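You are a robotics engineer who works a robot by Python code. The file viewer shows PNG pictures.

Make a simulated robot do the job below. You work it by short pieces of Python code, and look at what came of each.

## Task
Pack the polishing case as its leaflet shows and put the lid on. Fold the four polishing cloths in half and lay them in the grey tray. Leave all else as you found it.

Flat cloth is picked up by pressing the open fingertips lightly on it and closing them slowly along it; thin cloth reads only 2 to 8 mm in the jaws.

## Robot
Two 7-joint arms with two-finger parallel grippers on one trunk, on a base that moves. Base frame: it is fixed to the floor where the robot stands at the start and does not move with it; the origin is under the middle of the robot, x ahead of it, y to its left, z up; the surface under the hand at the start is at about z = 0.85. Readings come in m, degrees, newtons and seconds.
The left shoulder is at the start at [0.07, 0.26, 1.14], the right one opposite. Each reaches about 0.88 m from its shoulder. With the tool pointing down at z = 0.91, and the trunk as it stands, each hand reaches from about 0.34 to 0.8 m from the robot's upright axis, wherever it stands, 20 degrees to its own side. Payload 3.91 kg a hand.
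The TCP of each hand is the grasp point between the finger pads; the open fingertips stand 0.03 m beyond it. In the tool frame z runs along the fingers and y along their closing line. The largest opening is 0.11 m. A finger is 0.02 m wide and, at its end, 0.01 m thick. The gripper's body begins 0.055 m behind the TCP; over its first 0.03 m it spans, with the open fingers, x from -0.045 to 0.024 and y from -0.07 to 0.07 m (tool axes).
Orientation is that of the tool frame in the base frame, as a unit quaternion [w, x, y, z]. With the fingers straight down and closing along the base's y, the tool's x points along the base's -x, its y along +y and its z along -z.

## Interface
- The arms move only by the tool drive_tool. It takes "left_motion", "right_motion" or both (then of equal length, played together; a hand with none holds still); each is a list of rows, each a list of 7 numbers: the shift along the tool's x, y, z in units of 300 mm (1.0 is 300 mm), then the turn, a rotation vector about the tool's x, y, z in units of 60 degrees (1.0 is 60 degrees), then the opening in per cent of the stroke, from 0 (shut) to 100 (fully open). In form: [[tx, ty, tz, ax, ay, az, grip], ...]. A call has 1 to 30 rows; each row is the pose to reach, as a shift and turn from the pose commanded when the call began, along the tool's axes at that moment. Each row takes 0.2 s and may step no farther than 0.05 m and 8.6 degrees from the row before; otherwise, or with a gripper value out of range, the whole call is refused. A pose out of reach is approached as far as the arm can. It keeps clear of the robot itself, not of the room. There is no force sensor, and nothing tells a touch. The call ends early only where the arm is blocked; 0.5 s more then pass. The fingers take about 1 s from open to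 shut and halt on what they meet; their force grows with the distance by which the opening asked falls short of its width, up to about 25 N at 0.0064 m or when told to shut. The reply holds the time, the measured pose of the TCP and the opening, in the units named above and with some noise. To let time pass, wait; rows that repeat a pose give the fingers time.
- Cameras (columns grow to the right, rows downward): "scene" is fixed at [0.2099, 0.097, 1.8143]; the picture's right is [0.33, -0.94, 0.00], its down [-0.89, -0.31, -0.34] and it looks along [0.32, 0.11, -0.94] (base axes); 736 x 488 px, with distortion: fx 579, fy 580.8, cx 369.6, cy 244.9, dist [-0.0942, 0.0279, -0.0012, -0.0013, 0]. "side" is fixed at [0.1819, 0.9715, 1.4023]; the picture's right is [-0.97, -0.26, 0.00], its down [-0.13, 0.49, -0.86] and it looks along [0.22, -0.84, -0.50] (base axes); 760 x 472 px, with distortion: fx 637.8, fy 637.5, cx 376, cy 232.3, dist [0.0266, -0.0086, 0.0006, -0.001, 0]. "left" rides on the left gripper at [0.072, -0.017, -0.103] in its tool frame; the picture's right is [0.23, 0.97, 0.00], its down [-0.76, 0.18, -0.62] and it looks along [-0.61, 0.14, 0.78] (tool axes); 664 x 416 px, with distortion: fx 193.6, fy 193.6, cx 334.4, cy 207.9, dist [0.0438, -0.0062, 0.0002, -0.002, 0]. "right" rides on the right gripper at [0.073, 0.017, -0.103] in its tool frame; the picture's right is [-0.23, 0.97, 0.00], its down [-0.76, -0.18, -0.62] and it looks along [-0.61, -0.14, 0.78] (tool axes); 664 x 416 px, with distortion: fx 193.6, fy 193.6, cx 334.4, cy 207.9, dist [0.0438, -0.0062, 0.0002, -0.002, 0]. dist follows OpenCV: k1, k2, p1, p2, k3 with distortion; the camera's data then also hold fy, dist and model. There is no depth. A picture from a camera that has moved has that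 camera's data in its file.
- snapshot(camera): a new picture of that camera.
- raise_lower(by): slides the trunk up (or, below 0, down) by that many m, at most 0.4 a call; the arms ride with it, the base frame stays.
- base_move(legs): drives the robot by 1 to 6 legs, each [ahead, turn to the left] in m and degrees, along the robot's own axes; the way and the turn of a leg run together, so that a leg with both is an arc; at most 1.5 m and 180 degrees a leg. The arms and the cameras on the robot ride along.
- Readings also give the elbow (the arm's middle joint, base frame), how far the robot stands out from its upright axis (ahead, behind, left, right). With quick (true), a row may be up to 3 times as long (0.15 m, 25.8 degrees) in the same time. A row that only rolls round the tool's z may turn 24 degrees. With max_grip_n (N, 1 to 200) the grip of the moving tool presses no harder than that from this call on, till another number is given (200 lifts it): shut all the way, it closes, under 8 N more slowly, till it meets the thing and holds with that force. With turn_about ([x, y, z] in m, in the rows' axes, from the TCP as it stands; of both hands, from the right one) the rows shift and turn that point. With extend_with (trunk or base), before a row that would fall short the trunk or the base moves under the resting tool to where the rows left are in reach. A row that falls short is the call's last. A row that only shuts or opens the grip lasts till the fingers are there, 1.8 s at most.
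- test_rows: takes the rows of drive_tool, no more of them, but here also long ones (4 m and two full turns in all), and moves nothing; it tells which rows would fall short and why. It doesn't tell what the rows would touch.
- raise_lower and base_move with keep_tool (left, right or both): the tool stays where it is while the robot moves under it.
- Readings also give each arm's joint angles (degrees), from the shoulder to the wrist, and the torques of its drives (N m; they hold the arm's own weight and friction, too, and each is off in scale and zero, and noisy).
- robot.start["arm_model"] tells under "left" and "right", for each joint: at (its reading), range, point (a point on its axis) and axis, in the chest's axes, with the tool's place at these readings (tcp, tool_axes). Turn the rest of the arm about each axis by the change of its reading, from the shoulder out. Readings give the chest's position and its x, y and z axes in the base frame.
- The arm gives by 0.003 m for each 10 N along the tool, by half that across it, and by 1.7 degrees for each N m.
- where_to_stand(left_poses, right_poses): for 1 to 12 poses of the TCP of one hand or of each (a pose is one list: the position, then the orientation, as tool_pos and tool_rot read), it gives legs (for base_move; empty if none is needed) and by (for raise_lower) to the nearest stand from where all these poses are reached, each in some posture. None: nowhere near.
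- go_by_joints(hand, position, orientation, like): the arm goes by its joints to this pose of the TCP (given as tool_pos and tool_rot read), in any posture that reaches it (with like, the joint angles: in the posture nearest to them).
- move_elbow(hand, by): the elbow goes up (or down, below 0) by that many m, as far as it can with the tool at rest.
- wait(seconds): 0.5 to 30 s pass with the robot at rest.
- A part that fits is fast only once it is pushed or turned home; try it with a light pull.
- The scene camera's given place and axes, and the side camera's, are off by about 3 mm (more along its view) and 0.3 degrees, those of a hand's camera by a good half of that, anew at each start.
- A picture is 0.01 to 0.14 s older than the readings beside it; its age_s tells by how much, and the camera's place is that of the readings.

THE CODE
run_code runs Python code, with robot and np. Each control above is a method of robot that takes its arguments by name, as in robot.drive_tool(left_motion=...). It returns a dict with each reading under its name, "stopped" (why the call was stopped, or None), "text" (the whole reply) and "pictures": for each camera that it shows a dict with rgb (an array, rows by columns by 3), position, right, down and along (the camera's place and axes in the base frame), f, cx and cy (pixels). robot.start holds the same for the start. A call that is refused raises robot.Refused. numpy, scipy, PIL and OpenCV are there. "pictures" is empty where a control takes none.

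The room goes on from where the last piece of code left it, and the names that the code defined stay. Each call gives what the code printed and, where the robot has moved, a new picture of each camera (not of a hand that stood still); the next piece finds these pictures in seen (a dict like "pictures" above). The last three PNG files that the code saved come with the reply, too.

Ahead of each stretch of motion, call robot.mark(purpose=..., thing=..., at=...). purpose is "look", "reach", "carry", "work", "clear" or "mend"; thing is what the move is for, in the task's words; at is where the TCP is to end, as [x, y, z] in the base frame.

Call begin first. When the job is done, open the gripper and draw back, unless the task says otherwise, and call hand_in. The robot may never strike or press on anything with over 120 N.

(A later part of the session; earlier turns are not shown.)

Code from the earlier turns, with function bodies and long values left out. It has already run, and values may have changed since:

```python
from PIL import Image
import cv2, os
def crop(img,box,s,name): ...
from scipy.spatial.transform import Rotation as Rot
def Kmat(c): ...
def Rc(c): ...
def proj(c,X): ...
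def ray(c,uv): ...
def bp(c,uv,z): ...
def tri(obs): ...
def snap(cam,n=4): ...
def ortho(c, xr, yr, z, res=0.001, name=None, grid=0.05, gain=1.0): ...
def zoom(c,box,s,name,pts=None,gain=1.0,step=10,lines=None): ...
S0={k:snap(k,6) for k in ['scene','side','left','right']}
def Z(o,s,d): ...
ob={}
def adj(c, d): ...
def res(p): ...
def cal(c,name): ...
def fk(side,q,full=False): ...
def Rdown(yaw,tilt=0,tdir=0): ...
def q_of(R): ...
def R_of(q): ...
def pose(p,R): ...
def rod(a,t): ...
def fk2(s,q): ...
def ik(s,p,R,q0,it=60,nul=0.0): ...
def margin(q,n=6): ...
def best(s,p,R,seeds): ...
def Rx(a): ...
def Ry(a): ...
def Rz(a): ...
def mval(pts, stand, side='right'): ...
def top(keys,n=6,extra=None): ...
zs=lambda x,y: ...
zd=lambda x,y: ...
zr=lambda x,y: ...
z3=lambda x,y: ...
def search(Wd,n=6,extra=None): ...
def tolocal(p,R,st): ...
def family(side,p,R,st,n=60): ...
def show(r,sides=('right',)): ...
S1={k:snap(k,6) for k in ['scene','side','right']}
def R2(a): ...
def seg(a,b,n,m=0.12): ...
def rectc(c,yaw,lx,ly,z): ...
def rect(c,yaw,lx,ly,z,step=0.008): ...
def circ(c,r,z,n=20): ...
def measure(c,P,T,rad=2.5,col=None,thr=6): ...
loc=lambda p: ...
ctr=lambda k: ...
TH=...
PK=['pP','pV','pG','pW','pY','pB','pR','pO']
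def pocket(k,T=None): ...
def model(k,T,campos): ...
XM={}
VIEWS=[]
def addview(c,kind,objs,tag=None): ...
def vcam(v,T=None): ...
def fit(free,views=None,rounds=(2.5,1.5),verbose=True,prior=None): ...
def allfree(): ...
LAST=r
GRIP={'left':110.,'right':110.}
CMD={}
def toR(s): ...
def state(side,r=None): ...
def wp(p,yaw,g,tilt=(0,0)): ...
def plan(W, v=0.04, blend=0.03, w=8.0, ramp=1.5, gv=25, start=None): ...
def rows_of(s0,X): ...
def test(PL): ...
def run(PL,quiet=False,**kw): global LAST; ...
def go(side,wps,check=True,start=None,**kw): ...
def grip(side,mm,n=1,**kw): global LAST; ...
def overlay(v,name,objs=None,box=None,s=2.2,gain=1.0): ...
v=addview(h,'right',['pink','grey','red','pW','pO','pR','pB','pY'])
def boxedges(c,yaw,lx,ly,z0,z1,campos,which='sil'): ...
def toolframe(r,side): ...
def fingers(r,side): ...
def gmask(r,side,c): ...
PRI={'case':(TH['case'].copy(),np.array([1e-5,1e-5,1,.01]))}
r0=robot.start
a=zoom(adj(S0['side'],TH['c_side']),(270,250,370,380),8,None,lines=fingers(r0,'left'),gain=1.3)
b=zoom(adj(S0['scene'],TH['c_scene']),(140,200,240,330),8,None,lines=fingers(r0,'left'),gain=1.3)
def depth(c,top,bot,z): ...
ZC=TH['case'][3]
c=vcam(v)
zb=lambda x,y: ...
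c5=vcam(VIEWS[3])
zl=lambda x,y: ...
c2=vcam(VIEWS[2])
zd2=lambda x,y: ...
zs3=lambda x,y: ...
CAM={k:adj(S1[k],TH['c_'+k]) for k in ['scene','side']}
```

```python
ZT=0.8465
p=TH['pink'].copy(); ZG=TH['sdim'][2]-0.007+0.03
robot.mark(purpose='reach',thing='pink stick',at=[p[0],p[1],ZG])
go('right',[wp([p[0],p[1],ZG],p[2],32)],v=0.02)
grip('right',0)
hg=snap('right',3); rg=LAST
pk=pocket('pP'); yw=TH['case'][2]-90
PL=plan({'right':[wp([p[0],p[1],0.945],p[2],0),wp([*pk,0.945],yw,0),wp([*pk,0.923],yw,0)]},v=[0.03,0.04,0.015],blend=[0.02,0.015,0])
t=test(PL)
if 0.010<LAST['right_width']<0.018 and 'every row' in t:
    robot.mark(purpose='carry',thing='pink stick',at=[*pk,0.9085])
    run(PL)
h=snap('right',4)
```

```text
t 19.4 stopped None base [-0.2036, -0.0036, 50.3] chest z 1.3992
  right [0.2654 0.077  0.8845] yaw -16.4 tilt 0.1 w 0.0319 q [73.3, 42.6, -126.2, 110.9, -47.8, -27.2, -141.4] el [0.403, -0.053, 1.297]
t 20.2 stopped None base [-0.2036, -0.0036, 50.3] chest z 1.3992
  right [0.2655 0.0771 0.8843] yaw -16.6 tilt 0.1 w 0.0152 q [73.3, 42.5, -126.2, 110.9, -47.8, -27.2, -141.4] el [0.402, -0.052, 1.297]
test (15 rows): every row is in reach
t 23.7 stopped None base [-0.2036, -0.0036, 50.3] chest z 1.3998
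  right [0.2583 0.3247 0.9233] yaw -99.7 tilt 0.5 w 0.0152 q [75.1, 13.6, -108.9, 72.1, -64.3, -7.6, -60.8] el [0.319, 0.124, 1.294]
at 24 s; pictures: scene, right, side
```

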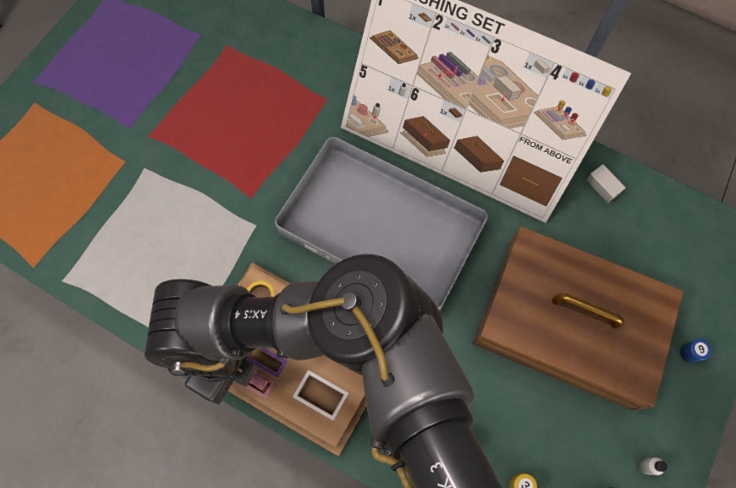

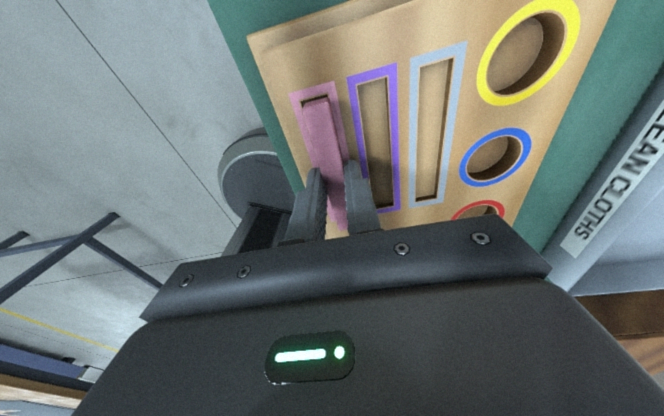

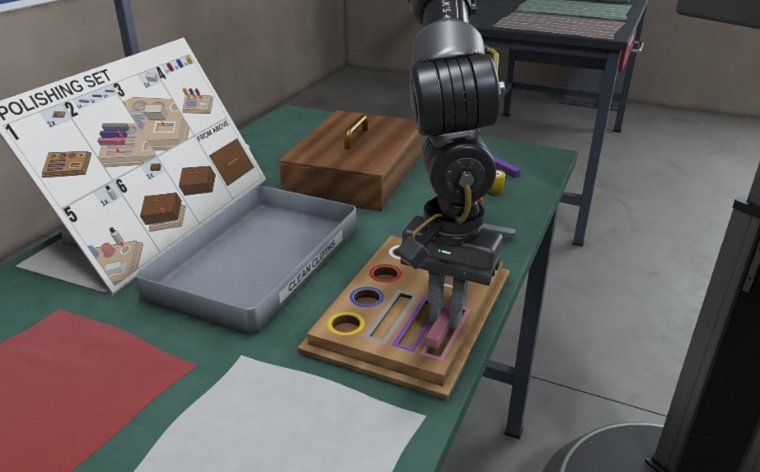

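```python
import warnings; warnings.filterwarnings('ignore')
vg=addview(hg,'right',['pink','pW','pR']); vg['mask']=gmask(rg,'right',vcam(vg))
v=addview(h,'right',['pV','pG','pY','pB']); v['mask']=gmask(LAST,'right',vcam(v)); v['rs']=1.3
TH['pinkG']=TH['pink'].copy()
def stickmodel(k): return lambda T,cp: boxedges(T[k][:2],T[k][2],*T['sdim'][:2],T['sdim'][2]-0.014,T['sdim'][2],cp)
XM['pinkG']=stickmodel('pinkG'); vg['objs']=['pinkG','pW','pR']
fit(allfree()+['case','lay','pink','pinkG','grey','purple','sdim','red','yel','pdim'],rounds=(3,1.5),prior=PRI)
for k in PK: print(k,pocket(k))
# the tool pose as the camera's told pose gives it
def mount(c,r,side):
    P,R=toolframe(r,side); return R.T@(c['position']-P),R.T@Rc(c).T
ms=[mount(S0['right'],robot.start,'right'),mount(hg,rg,'right'),mount(h,LAST,'right')]
print([m[0] for m in ms])
def inhand(Pw,r,side='right'):
    P,R=toolframe(r,side); return (np.array(Pw)-P)@R
def inworld(Pl,r,side='right'):
    P,R=toolframe(r,side); return np.array(Pl)@R.T+P
top=rectc(TH['pinkG'][:2],TH['pinkG'][2],*TH['sdim']); HL=inhand(top,rg); print(HL,HL.mean(0))
Wd=inworld(HL,LAST); print('stick now',Wd.mean(0),'pocket',pocket('pP'))
cl_=lambda A:np.vstack([A,A[:1]])
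inner=rectc(pocket('pP'),TH['case'][2],0.0178,0.1033,TH['case'][3])
zoom(vcam(v),(270,60,420,240),6.5,'a.png',lines=[cl_(Wd),cl_(inner)],gain=1.3)
sd2=adj(snap('side',4),TH['c_side'])
zoom(sd2,(400,280,490,370),11,'b.png',lines=[cl_(Wd),cl_(Wd-[0,0,.014])],gain=1.3)
```

```text
v0 scene pP:32/0.06 pV:32/0.11 pG:32/0.20 pW:28/0.14 pY:20/0.10 pB:20/0.04 pR:20/0.08 pO:20/0.20 pink:32/0.08
v1 scene pP:32/0.05 pV:32/0.12 pG:32/0.21 pW:28/0.12 pY:20/0.11 pB:20/0.05 pR:20/0.08 grey:32/0.09 red:14/0.07
v2 side pP:32/0.03 pV:32/0.12 pG:32/0.20 pW:28/0.06 pY:20/0.16 pB:20/0.07 pR:20/0.11 pO:20/0.06 pink:28/0.10 grey:32/0.14 purple:31/0.15 red:14/0.16 yel:14/0.46
v3 left pG:32/0.15 pV:15/0.11 pY:20/0.18 pB:20/0.13 pR:20/0.17
v4 right pV:32/0.19 pG:32/0.14 pW:28/0.08 pY:20/0.17 pB:20/0.09 pR:20/0.13 pO:20/0.15 pink:32/0.13 grey:28/0.22 purple:16/0.06 red:14/0.05 yel:14/0.10
v5 right pP:17/0.03 pV:32/0.21 pG:32/0.16 pW:28/0.16 pY:20/0.25 pB:20/0.10 pR:20/0.11 pO:20/0.08 pink:32/0.16 grey:32/0.17 purple:16/0.04 red:14/0.07 yel:14/0.05
v6 right pink:28/0.09 grey:21/0.10 red:14/0.13 pW:28/0.06 pO:13/0.08 pR:20/0.12 pB:10/0.12
v7 right pinkG:9/0.29 pW:22/0.04 pR:20/0.12
v8 right pV:23/0.12 pG:32/0.09 pY:17/0.44 pB:20/0.10
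c_scene [1.9 1.4 4. ] [-0.17  0.37  0.02]
c_side [0.8 2.2 0.8] [-0.14  0.13 -0.05]
c_left [ 0.2 -1.   2. ] [ 0.05 -0.05 -0.14]
c_right [ 0.4 -2.   4.4] [-0.13 -0.13 -0.03]
v3 [ 0.  -0.1  0.1] [ 0.01 -0.01 -0.02]
v4 [-0.1  0.1 -0.1] [-0.01  0.07 -0.04]
v5 [ 0.4 -0.  -0.3] [0.02 0.02 0.02]
v6 [-0.1  0.1  0.1] [ 0.01 -0.04  0.01]
v7 [-0.2  0.   0.1] [-0.01 -0.    0.02]
v8 [ 0.1 -0.4  0.3] [-0.02 -0.07 -0.02]
case [ 0.31    0.263  -9.6726  0.8779] sd [0.     0.     0.1019 0.0011]
lay [-0.0628  0.0527 -0.0248  0.0527  0.0131  0.0528 -0.0298 -0.0773  0.061   0.0938  0.0611  0.0299  0.0612 -0.0342  0.0612 -0.0982  0.0305  0.1147  0.0489
  0.0749  0.0239  0.0205] sd [0.0004 0.0004 0.0004 0.0004]
pink [  0.2648   0.0774 -16.969 ] sd [0.0005 0.0004 0.1516]
pinkG [  0.2648   0.0772 -16.8701] sd [0.0005 0.0005 0.2631]
grey [ 0.2405  0.014  -7.331 ] sd [0.0006 0.0005 0.172 ]
purple [  0.2401  -0.2618 -41.5482] sd [0.0009 0.001  0.2454]
sdim [0.0997 0.0157 0.8624] sd [0.0002 0.0001 0.0012]
red [ 0.2715 -0.0413] sd [0.0006 0.0006]
yel [ 0.2409 -0.1484] sd [0.0007 0.0008]
pdim [0.0113 0.8879] sd [0.0001 0.0012]
pP [0.2569 0.3256]
pV [0.2944 0.3191]
pG [0.3318 0.3129]
pW [0.2677 0.1918]
pY [0.3859 0.3452]
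pB [0.3753 0.2822]
pR [0.3646 0.219 ]
pO [0.3539 0.1559]
[array([ 0.0719,  0.0166, -0.104 ]), array([ 0.0719,  0.0169, -0.104 ]), array([ 0.0726,  0.0176, -0.1039])]
[[-0.0492  0.0075  0.022 ]
 [ 0.0505  0.008   0.0218]
 [ 0.0506 -0.0077  0.0218]
 [-0.0491 -0.0082  0.022 ]] [ 0.0007 -0.0001  0.0219]
stick now [0.2585 0.3255 0.9014] pocket [0.2569 0.3256]
at 24 s; pictures: a.png, b.png
```

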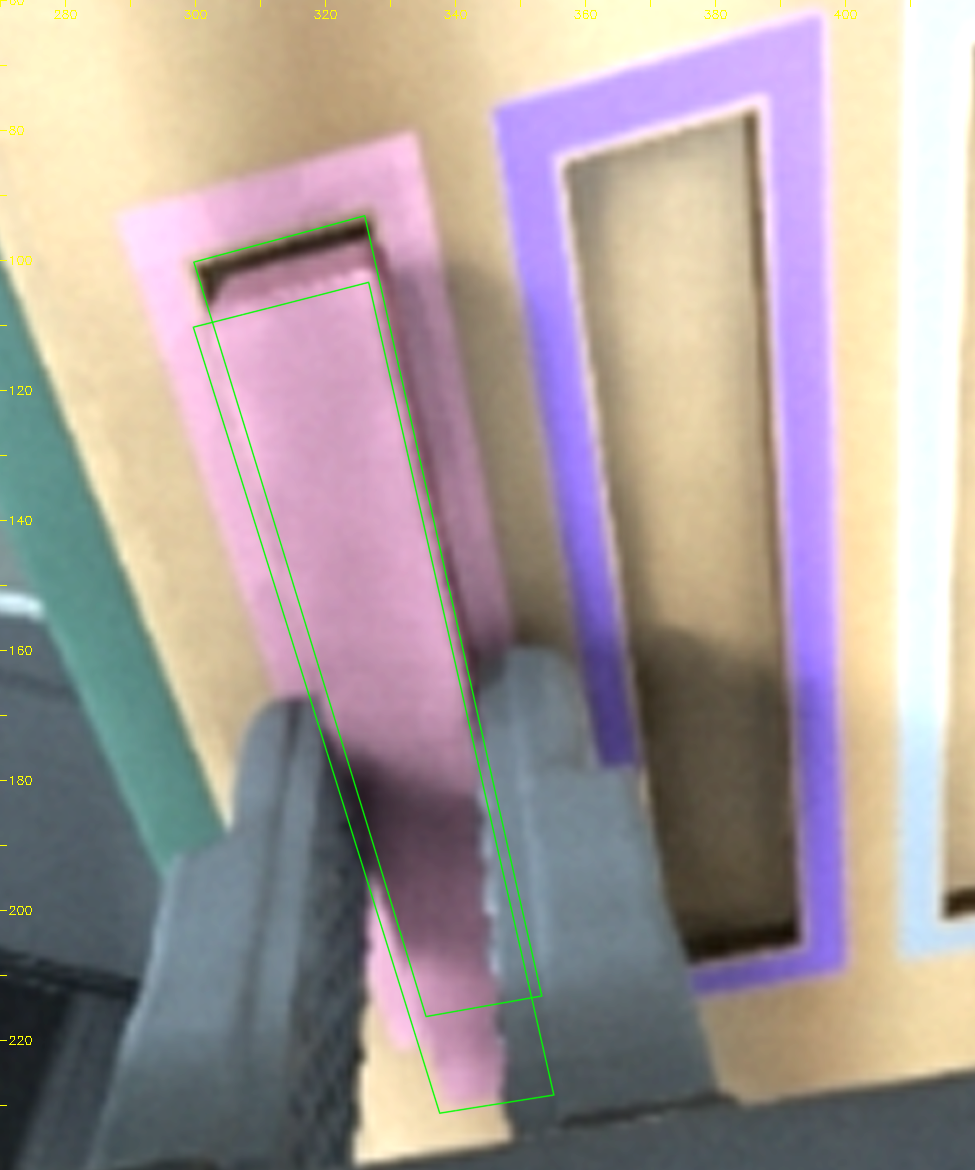

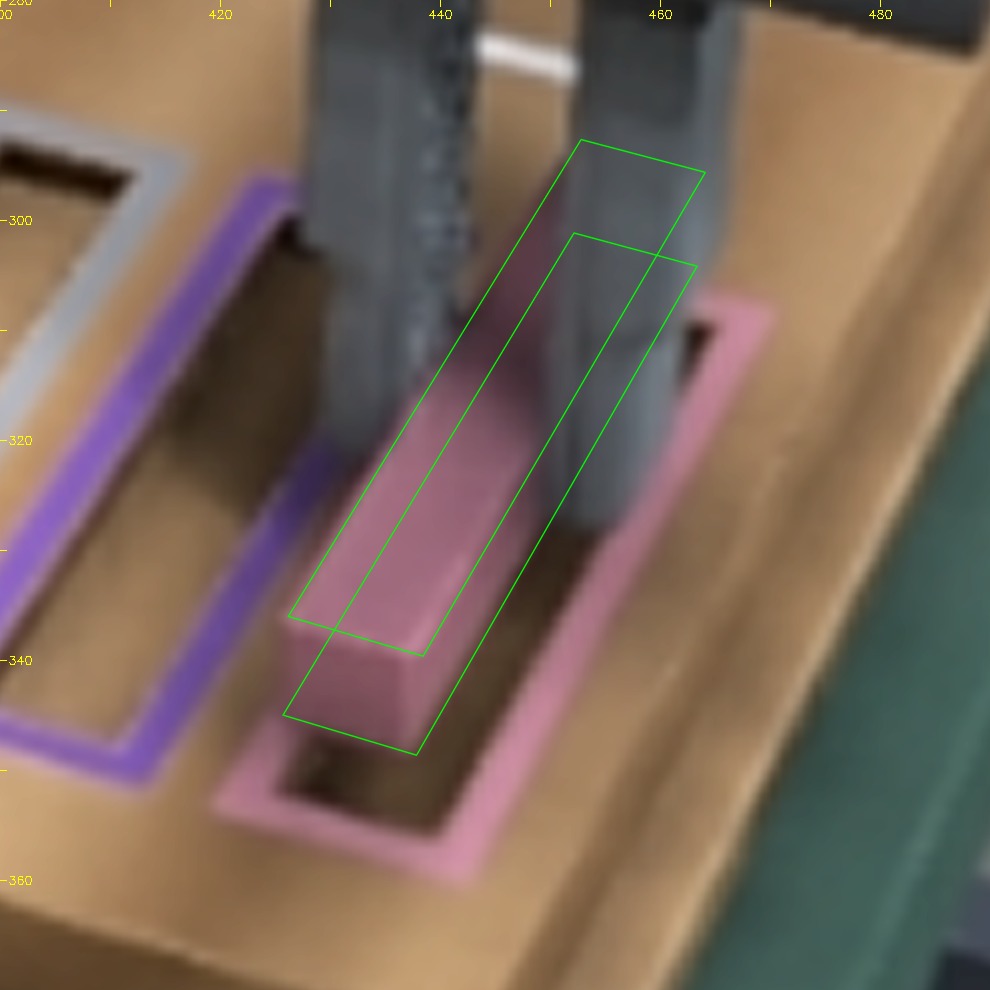

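```python
def camxfer(Pw,c0,c1): return ((np.array(Pw)-c0['position'])@Rc(c0).T)@Rc(c1)+c1['position']
Wd=camxfer(top,vcam(vg),vcam(v)); print(Wd,Wd.mean(0),pocket('pP'))
d=Wd[0]-Wd[1]+Wd[3]-Wd[2]; print('yaw',np.degrees(np.arctan2(d[1],d[0])))
a=zoom(vcam(v),(280,80,380,240),7,None,lines=[cl_(Wd)],gain=1.3)
b=zoom(vcam(vg),(280,80,380,240),7,None,lines=[cl_(top)],gain=1.3)
Image.fromarray(np.hstack([a,b])).save('a.png')
for m in ms: print(m[0],Rot.from_matrix(ms[0][1].T@m[1]).as_rotvec(degrees=True))
print(h['position'],seen['right']['position'],LAST['pictures'].keys())
```

```text
[[0.2584 0.2757 0.9006]
 [0.2757 0.3738 0.9012]
 [0.2603 0.3766 0.9012]
 [0.2429 0.2784 0.9005]] [0.2593 0.3261 0.9009] [0.2569 0.3256]
yaw -100.0280492093892
[ 0.0719  0.0166 -0.104 ] [0. 0. 0.]
[ 0.0719  0.0169 -0.104 ] [-0.0612 -0.0679  0.0145]
[ 0.0726  0.0176 -0.1039] [-0.1606 -0.1024  0.0466]
[0.2872 0.3928 1.0277] [0.2872 0.3928 1.0277] dict_keys([])
at 24 s; pictures: a.png
```

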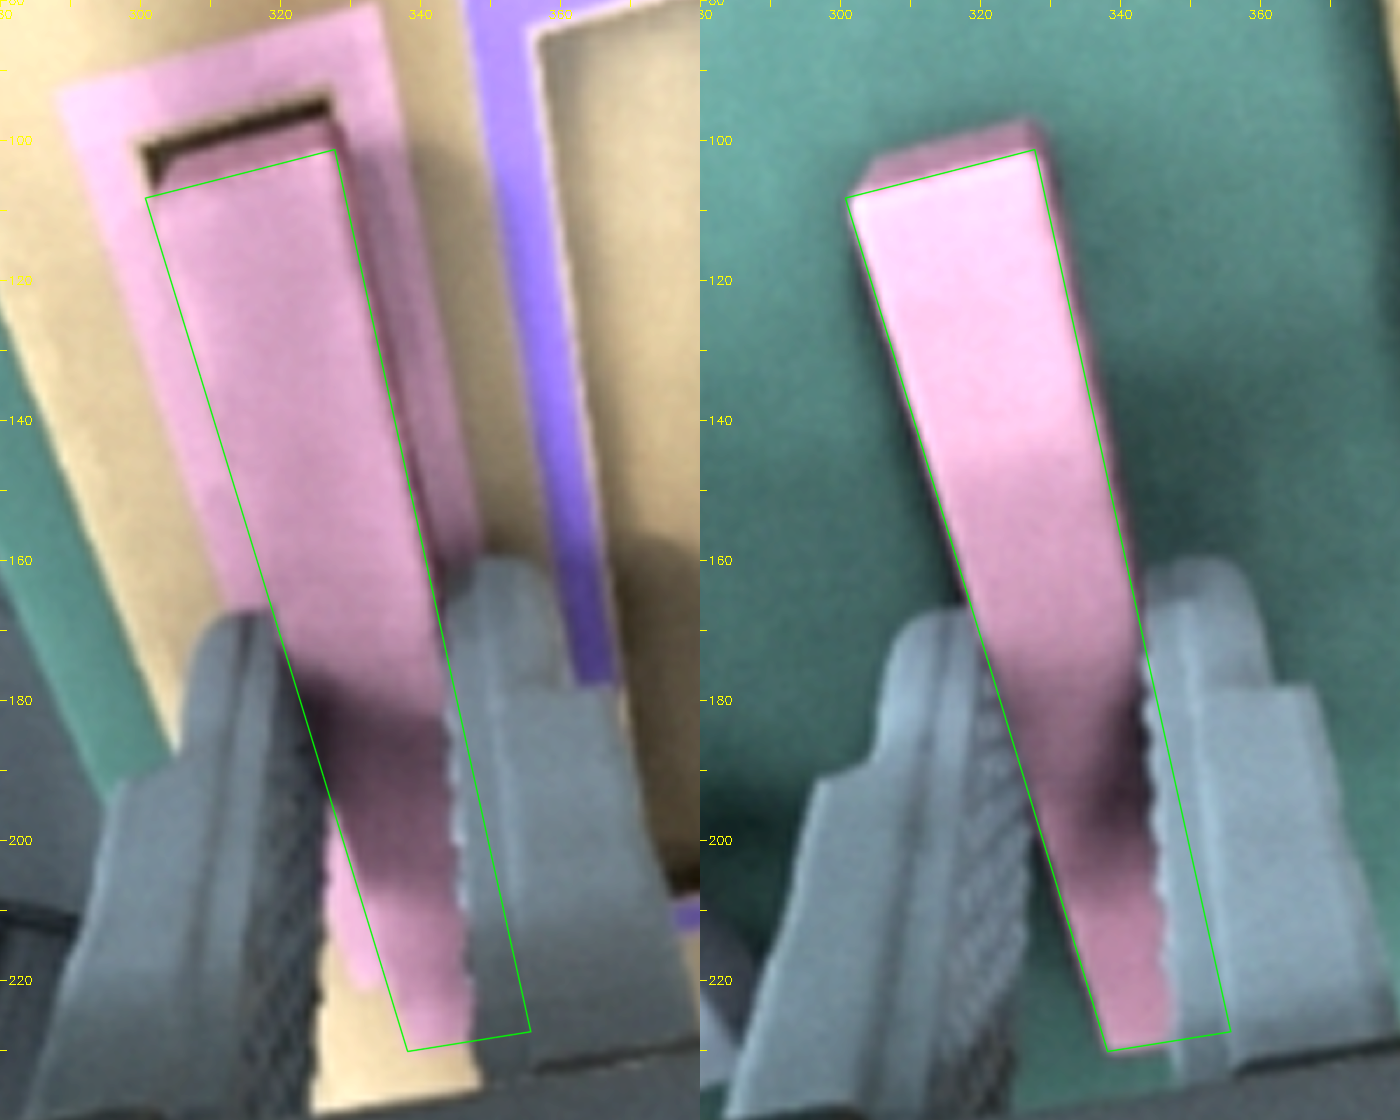

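```python
def rel(side,d,dyaw=0,g=None,base=None):
    s=(state(side) if base is None else base).copy(); s[:3]+=d; s[3]+=dyaw
    if g is not None: s[6]=g
    return s
def est(side,kp=0.6,kr=0.4):
    m=state(side)
    if side not in CMD: return m
    c=CMD[side].copy(); m[3]+=360*np.round((c[3]-m[3])/360)
    c[:3]+=kp*(m[:3]-c[:3]); c[3:6]+=kr*(m[3:6]-c[3:6]); c[6]=GRIP[side]; return c
s0=est('right'); dd=np.r_[pocket('pP')-Wd.mean(0)[:2],0]
robot.mark(purpose='carry',thing='pink stick',at=list(s0[:3]+dd+[0,0,-0.0143]))
go('right',[rel('right',dd+[0,0,-0.004],0.35,base=s0),rel('right',dd+[0,0,-0.0143],0.35,base=s0)],start=s0,v=0.005,blend=0.001)
h=snap('right',3); c=adj(h,TH['c_right']); W2=camxfer(top,vcam(vg),c); print(W2.mean(0),pocket('pP'),LAST['right_joint torques'])
zoom(c,(280,80,380,240),7,'a.png',lines=[cl_(W2)],gain=1.3)
zoom(adj(snap('side',4),TH['c_side']),(400,280,490,370),11,'b.png',gain=1.3)
```

```text
t 25.0 stopped None base [-0.2036, -0.0036, 50.3] chest z 1.3998
  right [0.2556 0.324  0.9101] yaw -99.7 tilt 0.4 w 0.0152 q [73.7, 12.8, -109.4, 70.3, -63.1, -7.8, -61.8] el [0.314, 0.125, 1.2849]
[0.2565 0.3252 0.8882] [0.2569 0.3256] [31.81, -0.18, 6.15, -0.15, 0.1, -0.37, 0.04]
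at 25 s; pictures: scene, right, side, a.png, b.png
```

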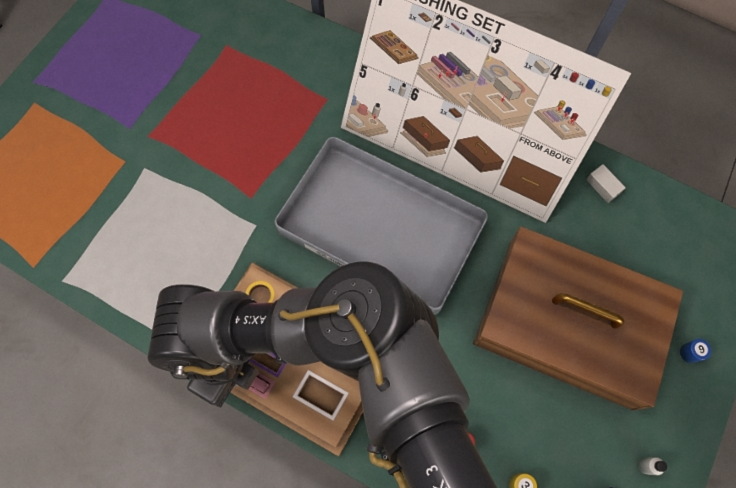

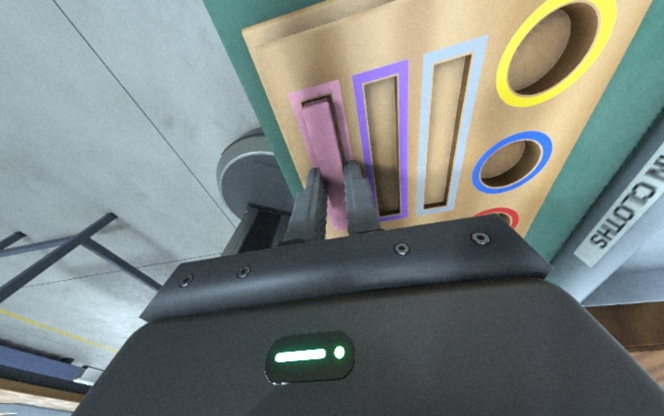

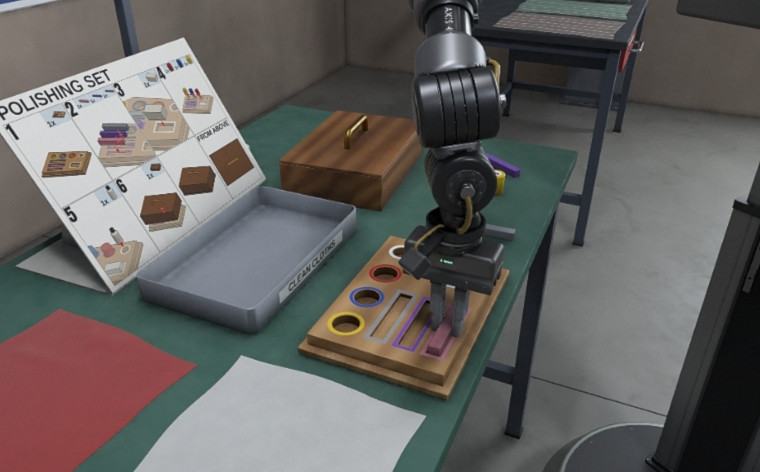

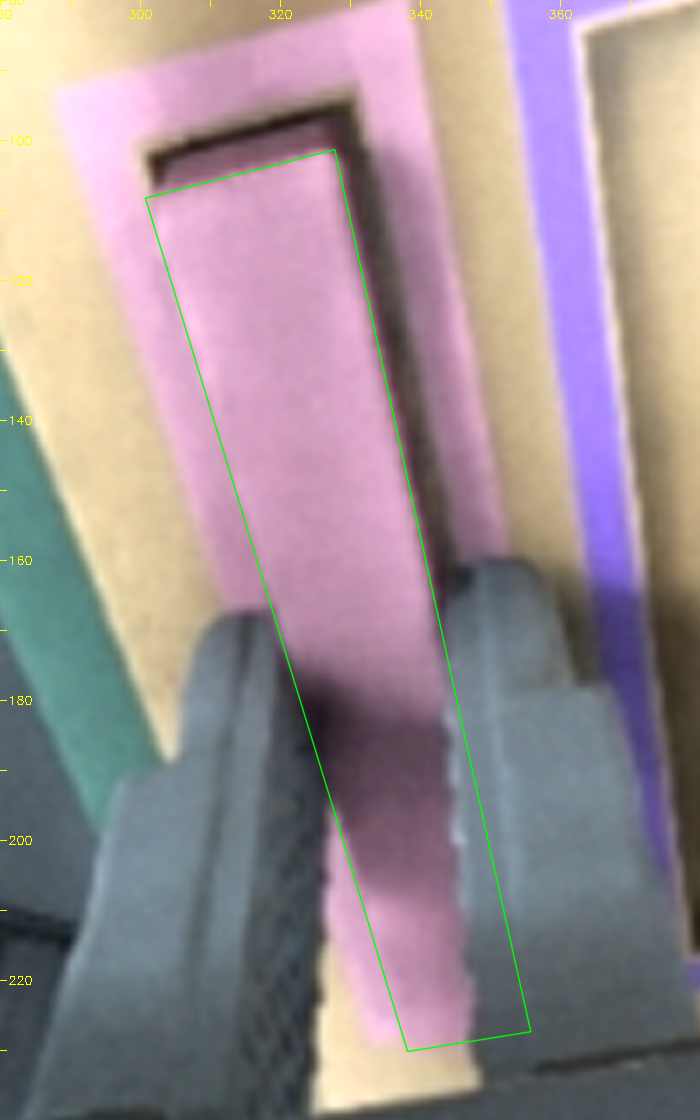

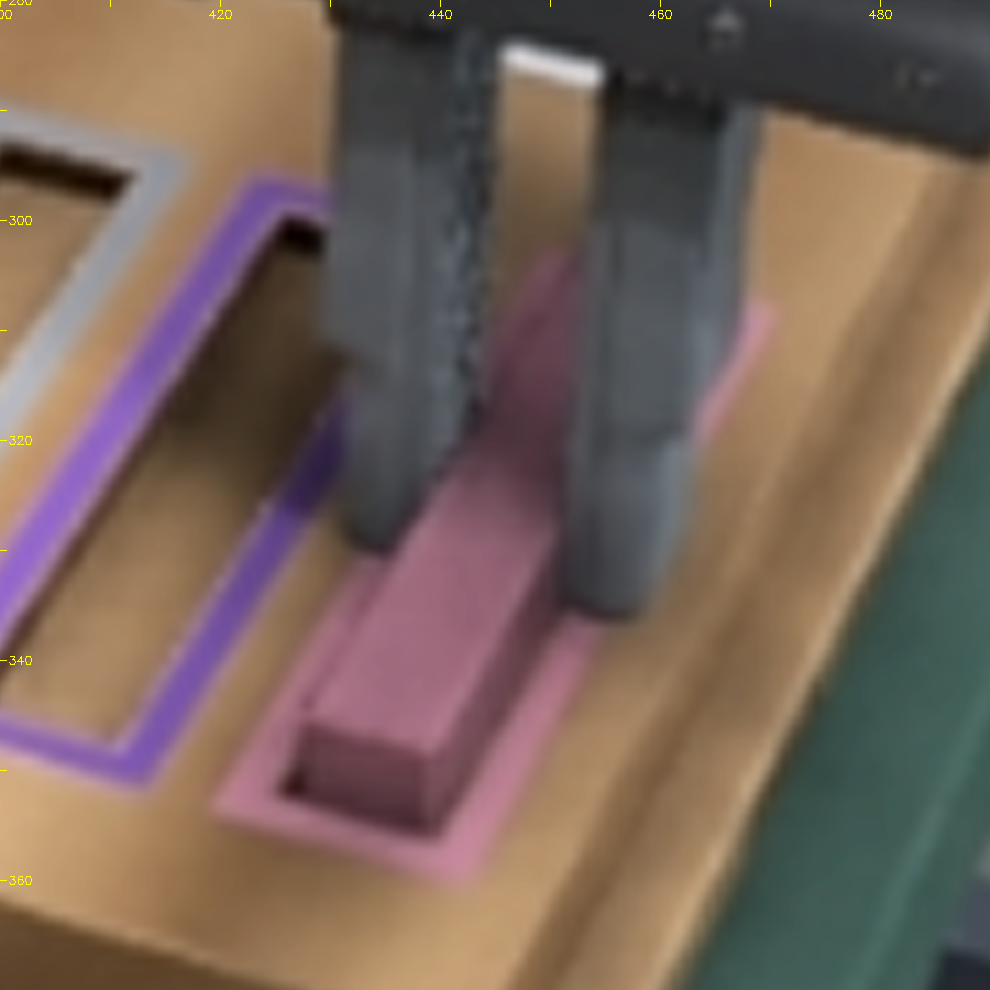

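```python
def gox(side,wps,**kw): return go(side,wps,start=est(side),**kw)
def release(side,mm,down=0.0,rows=3):
    global LAST
    rws=([[0,0,down/0.3,0,0,0,GRIP[side]/1.1]] if down else [])+[[0,0,down/0.3,0,0,0,mm/1.1]]
    r=robot.drive_tool(**{side+'_motion':rws}); LAST=r; GRIP[side]=mm; CMD[side][6]=mm; CMD[side][:3]+=toR(CMD[side]).apply([0,0,down]); show(r,(side,))
s0=est('right')
robot.mark(purpose='clear',thing='pink stick',at=[s0[0],s0[1],0.945])
release('right',28,0.001)
p=TH['grey'].copy(); ZG=0.8850; s0=est('right')
PL=plan({'right':[wp([s0[0],s0[1],0.95],s0[3],30),wp([p[0],p[1],0.95],p[2],32),wp([p[0],p[1],ZG],p[2],32)]},v=[0.03,0.045,0.025],blend=[0.02,0.025,0],start={'right':s0})
if 'every row' in test(PL):
    robot.mark(purpose='reach',thing='grey stick',at=[p[0],p[1],ZG]); run(PL)
h=snap('right',3); v=addview(h,'right',['grey','red','yel','pW']); v['mask']=gmask(LAST,'right',vcam(v))
overlay(v,'a.png',box=(200,60,460,260),s=5)
zoom(adj(snap('side',4),TH['c_side']),(400,280,490,370),8,'b.png',gain=1.3)
```

```text
t 25.7 stopped None base [-0.2036, -0.0036, 50.3] chest z 1.3998
  right [0.2558 0.3239 0.91  ] yaw -99.7 tilt 0.3 w 0.0279 q [73.7, 12.8, -109.4, 70.1, -63.2, -7.6, -62.0] el [0.314, 0.125, 1.2849]
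test (17 rows): every row is in reach
t 29.6 stopped None base [-0.2036, -0.0036, 50.3] chest z 1.3996
  right [0.2407 0.0143 0.8843] yaw -7.5 tilt 0.1 w 0.0308 q [66.3, 50.8, -122.5, 119.0, -48.3, -36.0, -153.7] el [0.402, -0.114, 1.28]
at 30 s; pictures: scene, right, side, a.png, b.png
```

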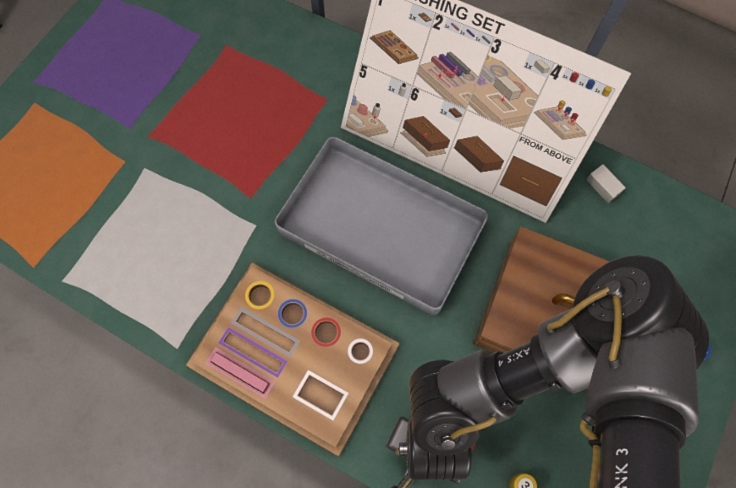

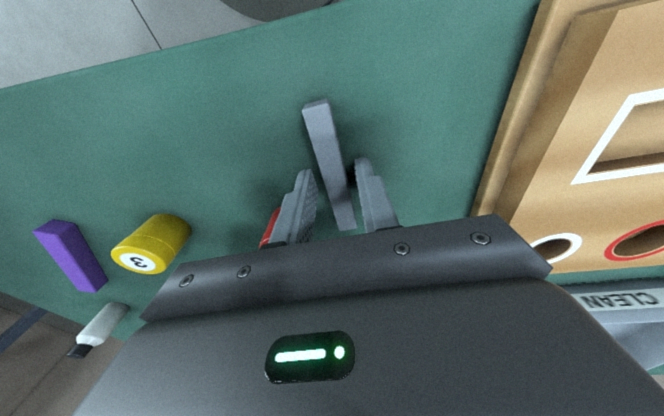

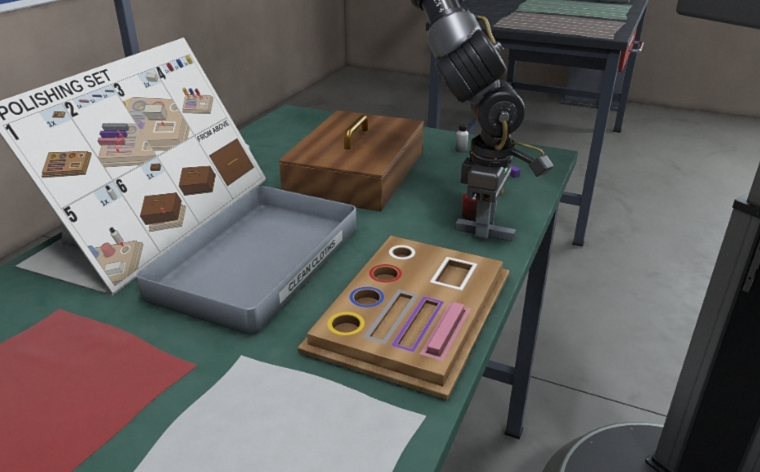

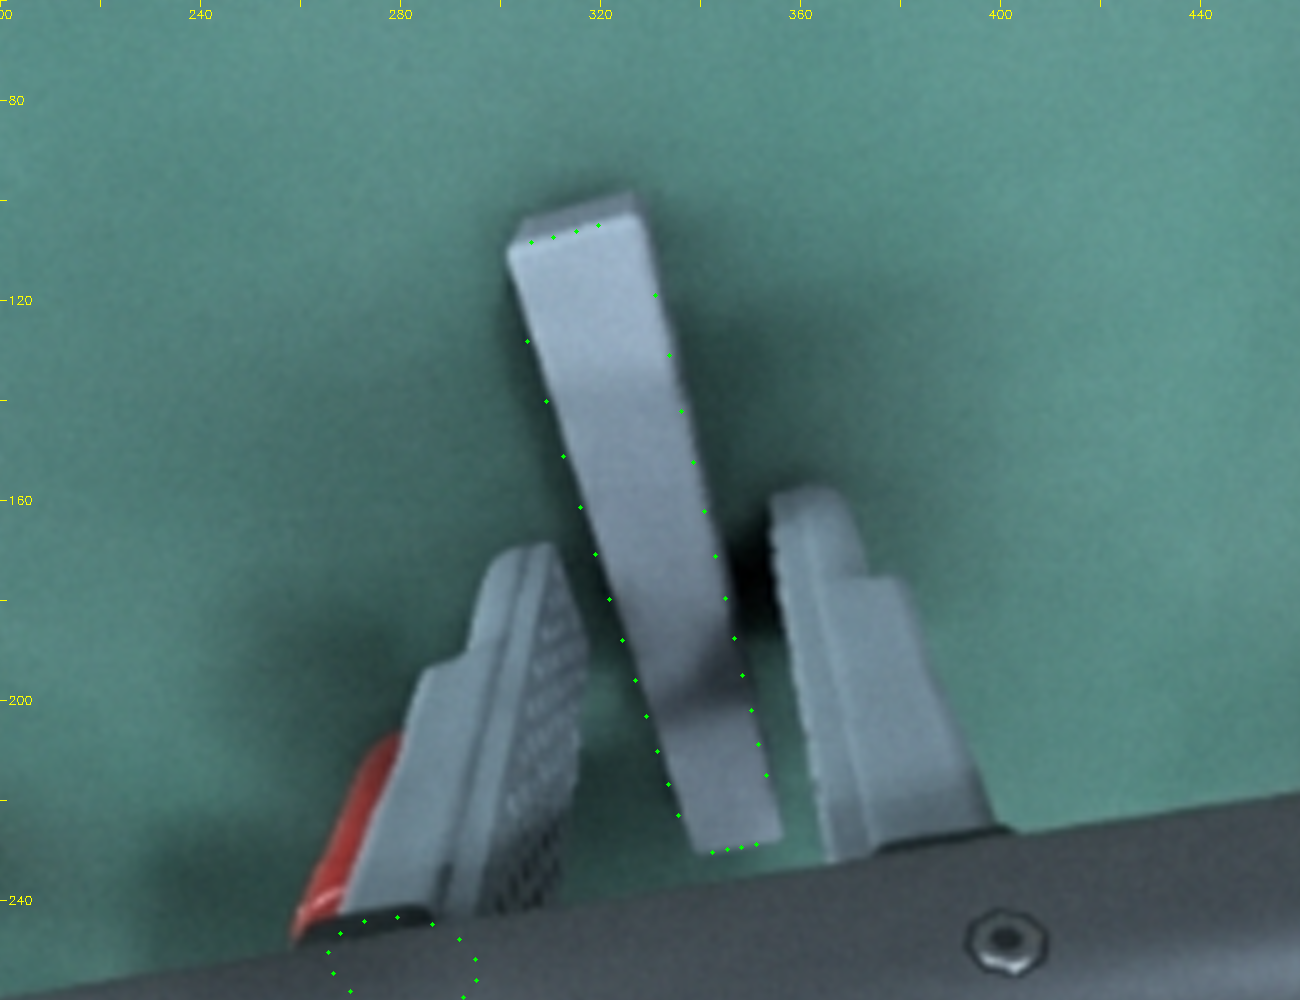

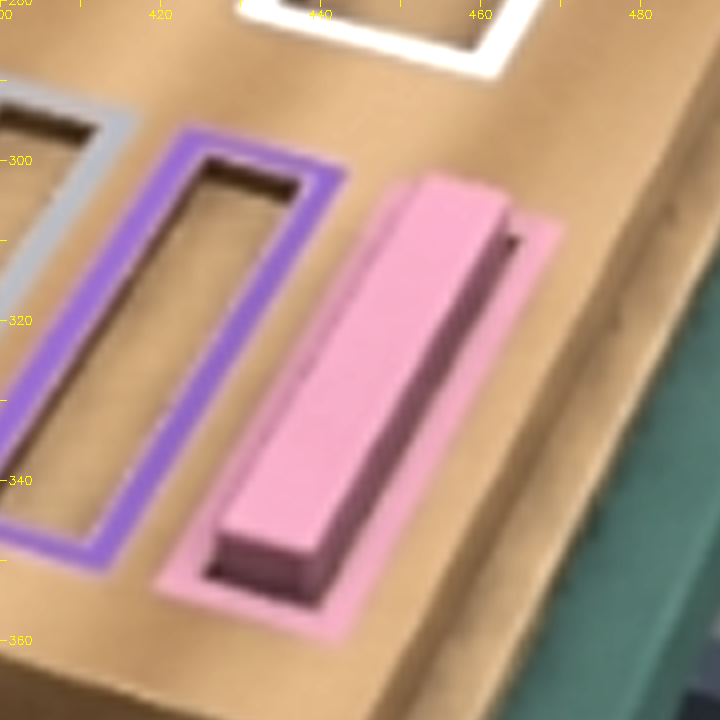

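```python
v['objs']=['grey','yel','pW']
def close(side,up=0.0,pre=None,**kw):
    global LAST
    rws=([[0,0,-up/0.3,0,0,0,(pre or GRIP[side])/1.1]] if up else [])+[[0,0,-up/0.3,0,0,0,0]]
    r=robot.drive_tool(**{side+'_motion':rws},**kw); LAST=r; GRIP[side]=0; CMD[side][6]=0; CMD[side][:3]+=toR(CMD[side]).apply([0,0,-up]); show(r,(side,))
close('right',0.002,26)
hg=snap('right',3); rg=LAST
def held_stick(name,hg,rg,yaw):
    # the stick lies centred between the pads; its place along them comes from the fit
    cg=adj(hg,TH['c_right']); P,R=toolframe(rg,'right'); a=R2(yaw)@[1,0]
    c=P[:2]+a*((TH[name][:2]-P[:2])@a); return cg,rectc(c,yaw,*TH['sdim'])
cg,top=held_stick('grey',hg,rg,state('right')[3])
pk=pocket('pG'); yw=TH['case'][2]-90; s0=est('right')
PL=plan({'right':[wp([s0[0],s0[1],0.95],s0[3],0),wp([*pk,0.95],yw,0),wp([*pk,0.924],yw,0)]},v=[0.03,0.04,0.015],blend=[0.02,0.015,0],start={'right':s0})
if 0.010<LAST['right_width']<0.018 and 'every row' in test(PL):
    robot.mark(purpose='carry',thing='grey stick',at=[*pk,0.9105]); run(PL)
h=snap('right',4); v=addview(h,'right',['pV','pY','pB']); v['mask']=gmask(LAST,'right',vcam(v))
fit([v['id']],views=[v],rounds=(2.5,1.5))
Wd=camxfer(top,cg,vcam(v)); d=Wd[0]-Wd[1]+Wd[3]-Wd[2]; print(Wd.mean(0),pk,'yaw',np.degrees(np.arctan2(d[1],d[0])))
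zoom(vcam(v),(270,60,420,240),6,'a.png',lines=[cl_(Wd),cl_(rectc(pk,TH['case'][2],0.0178,0.1033,TH['case'][3]))],gain=1.1)
```

```text
t 30.3 stopped None base [-0.2036, -0.0036, 50.3] chest z 1.3996
  right [0.2404 0.0144 0.8863] yaw -7.5 tilt 0.1 w 0.0152 q [66.5, 50.9, -122.5, 119.4, -48.7, -36.1, -153.3] el [0.403, -0.114, 1.281]
test (17 rows): every row is in reach
t 34.1 stopped None base [-0.2036, -0.0036, 50.3] chest z 1.3998
  right [0.3317 0.3133 0.9237] yaw -99.4 tilt 0.3 w 0.0152 q [74.2, 17.7, -105.8, 62.5, -64.9, -4.3, -74.5] el [0.335, 0.102, 1.291]
v10 right pV:18/0.12 pY:20/0.36 pB:15/0.09
v10 [ 0.1 -0.3  0.5] [-0.01 -0.03  0.  ]
[0.3323 0.3134 0.8992] [0.3318 0.3129] yaw -99.44134740331343
at 34 s; pictures: scene, right, side, a.png
```

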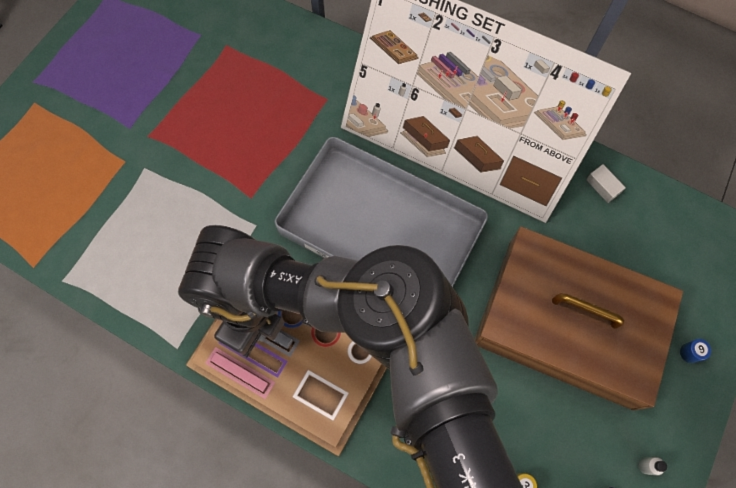

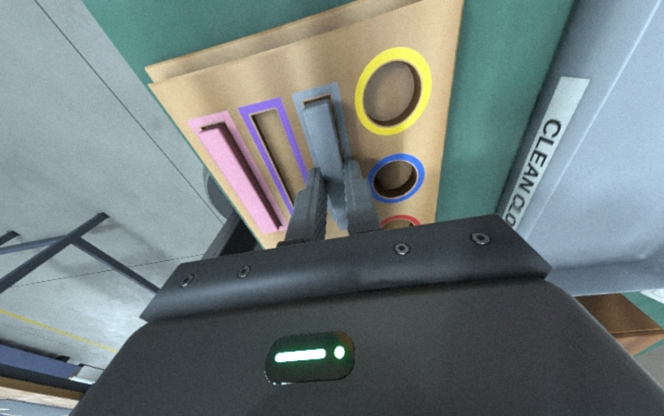

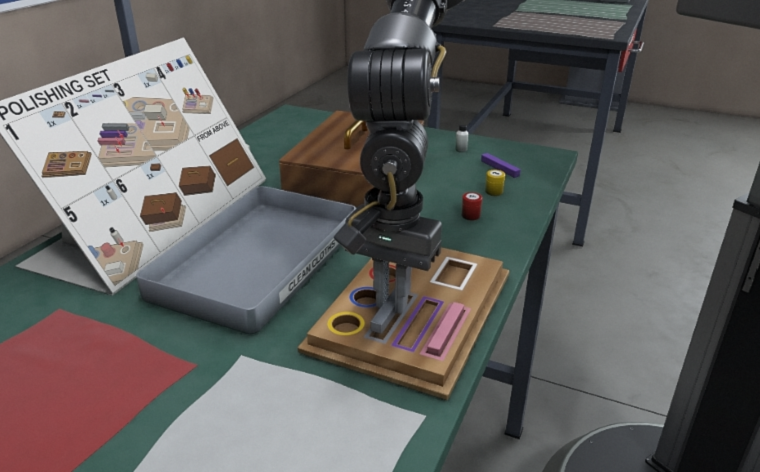

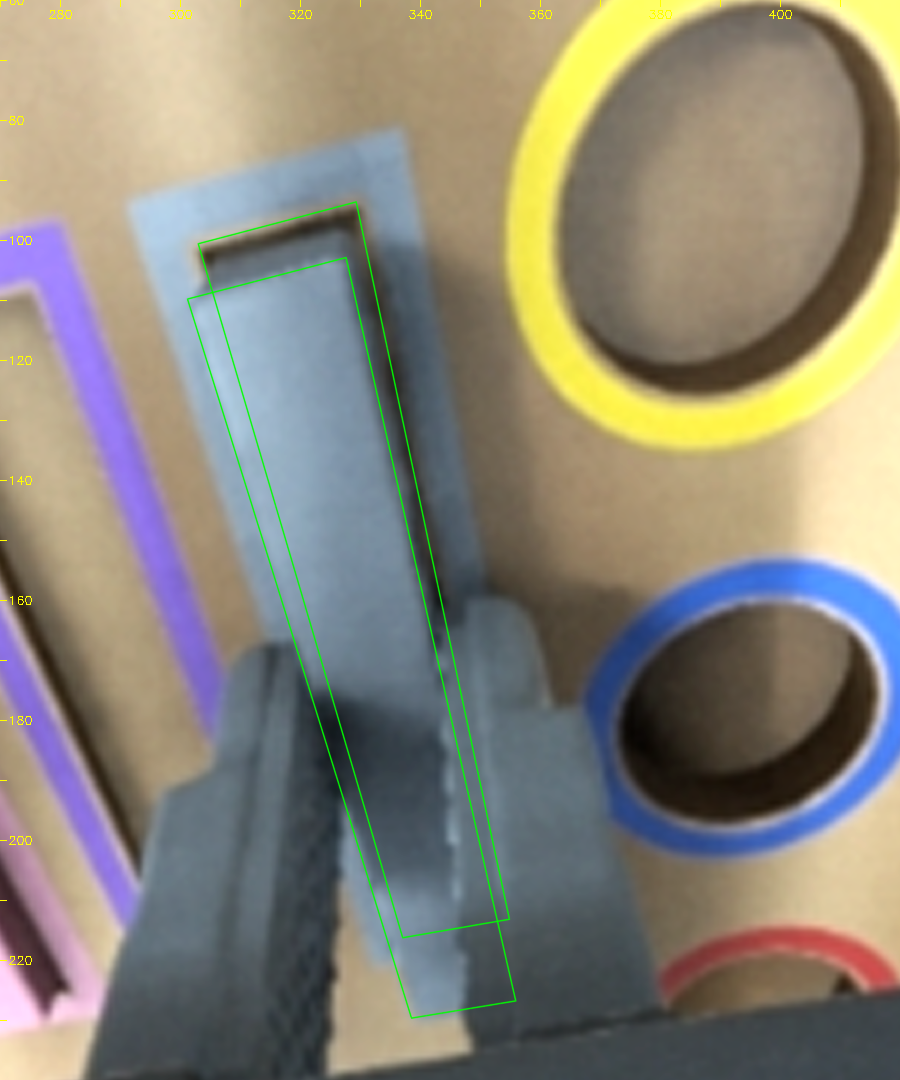

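```python
def seat(side,dxy,dyaw,zt,thing,v=0.006,z1=0.004):
    s0=est(side); dz=zt-LAST[side+'_tool_pos'][2]; dd=np.r_[dxy,0]
    robot.mark(purpose='carry',thing=thing,at=[float(a) for a in s0[:3]+dd+[0,0,dz]])
    go(side,[rel(side,dd+[0,0,-z1],dyaw,base=s0),rel(side,dd+[0,0,dz],dyaw,base=s0)],start=s0,v=v,blend=0.001)
    print('torques',LAST[side+'_joint torques'])
print('torques',LAST['right_joint torques'])
seat('right',pk-Wd.mean(0)[:2],-0.2,0.9103,'grey stick')
h=snap('right',3); c=adj(h,TH['c_right']); W2=camxfer(top,cg,c); print(W2.mean(0),pk)
zoom(c,(280,80,380,240),6,'a.png',lines=[cl_(W2)],gain=1.1)
zoom(adj(snap('side',4),TH['c_side']),(350,270,440,360),10,'b.png',gain=1.3)
p=TH['purple'].copy(); ZG=0.8868; s0=est('right')
for y in (p[2],p[2]-180):
    PL=plan({'right':[wp([s0[0],s0[1],0.955],s0[3],30),wp([p[0]+0.03,p[1]+0.05,0.955],y,32),wp([p[0],p[1],0.94],y,32),wp([p[0],p[1],ZG],y,32)]},v=[0.03,0.045,0.04,0.025],blend=[0.02,0.04,0.02,0],start={'right':s0}); test(PL)
```

```text
torques [33.05, 0.2, 5.56, 0.21, -0.25, -0.22, 0.07]
t 35.3 stopped None base [-0.2036, -0.0036, 50.3] chest z 1.3998
  right [0.3311 0.3121 0.9101] yaw -99.9 tilt 0.3 w 0.0152 q [72.9, 17.1, -106.2, 60.6, -63.6, -4.4, -75.1] el [0.331, 0.103, 1.283]
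torques [33.1, 0.98, 5.58, 0.17, -0.26, -0.24, 0.02]
[0.3317 0.3121 0.8863] [0.3318 0.3129]
test (18 rows): right hand would fall short: row 17, 18 (row 17: joint 1, 7 at its end (1 is at the shoulder); short by 0.023 m and 1.0 degrees; another posture of the arm reaches the last pose; with extend_with the robot looks for a place from which the rows are in reach)
test (22 rows): every row is in reach
at 35 s; pictures: scene, right, side, a.png, b.png
```

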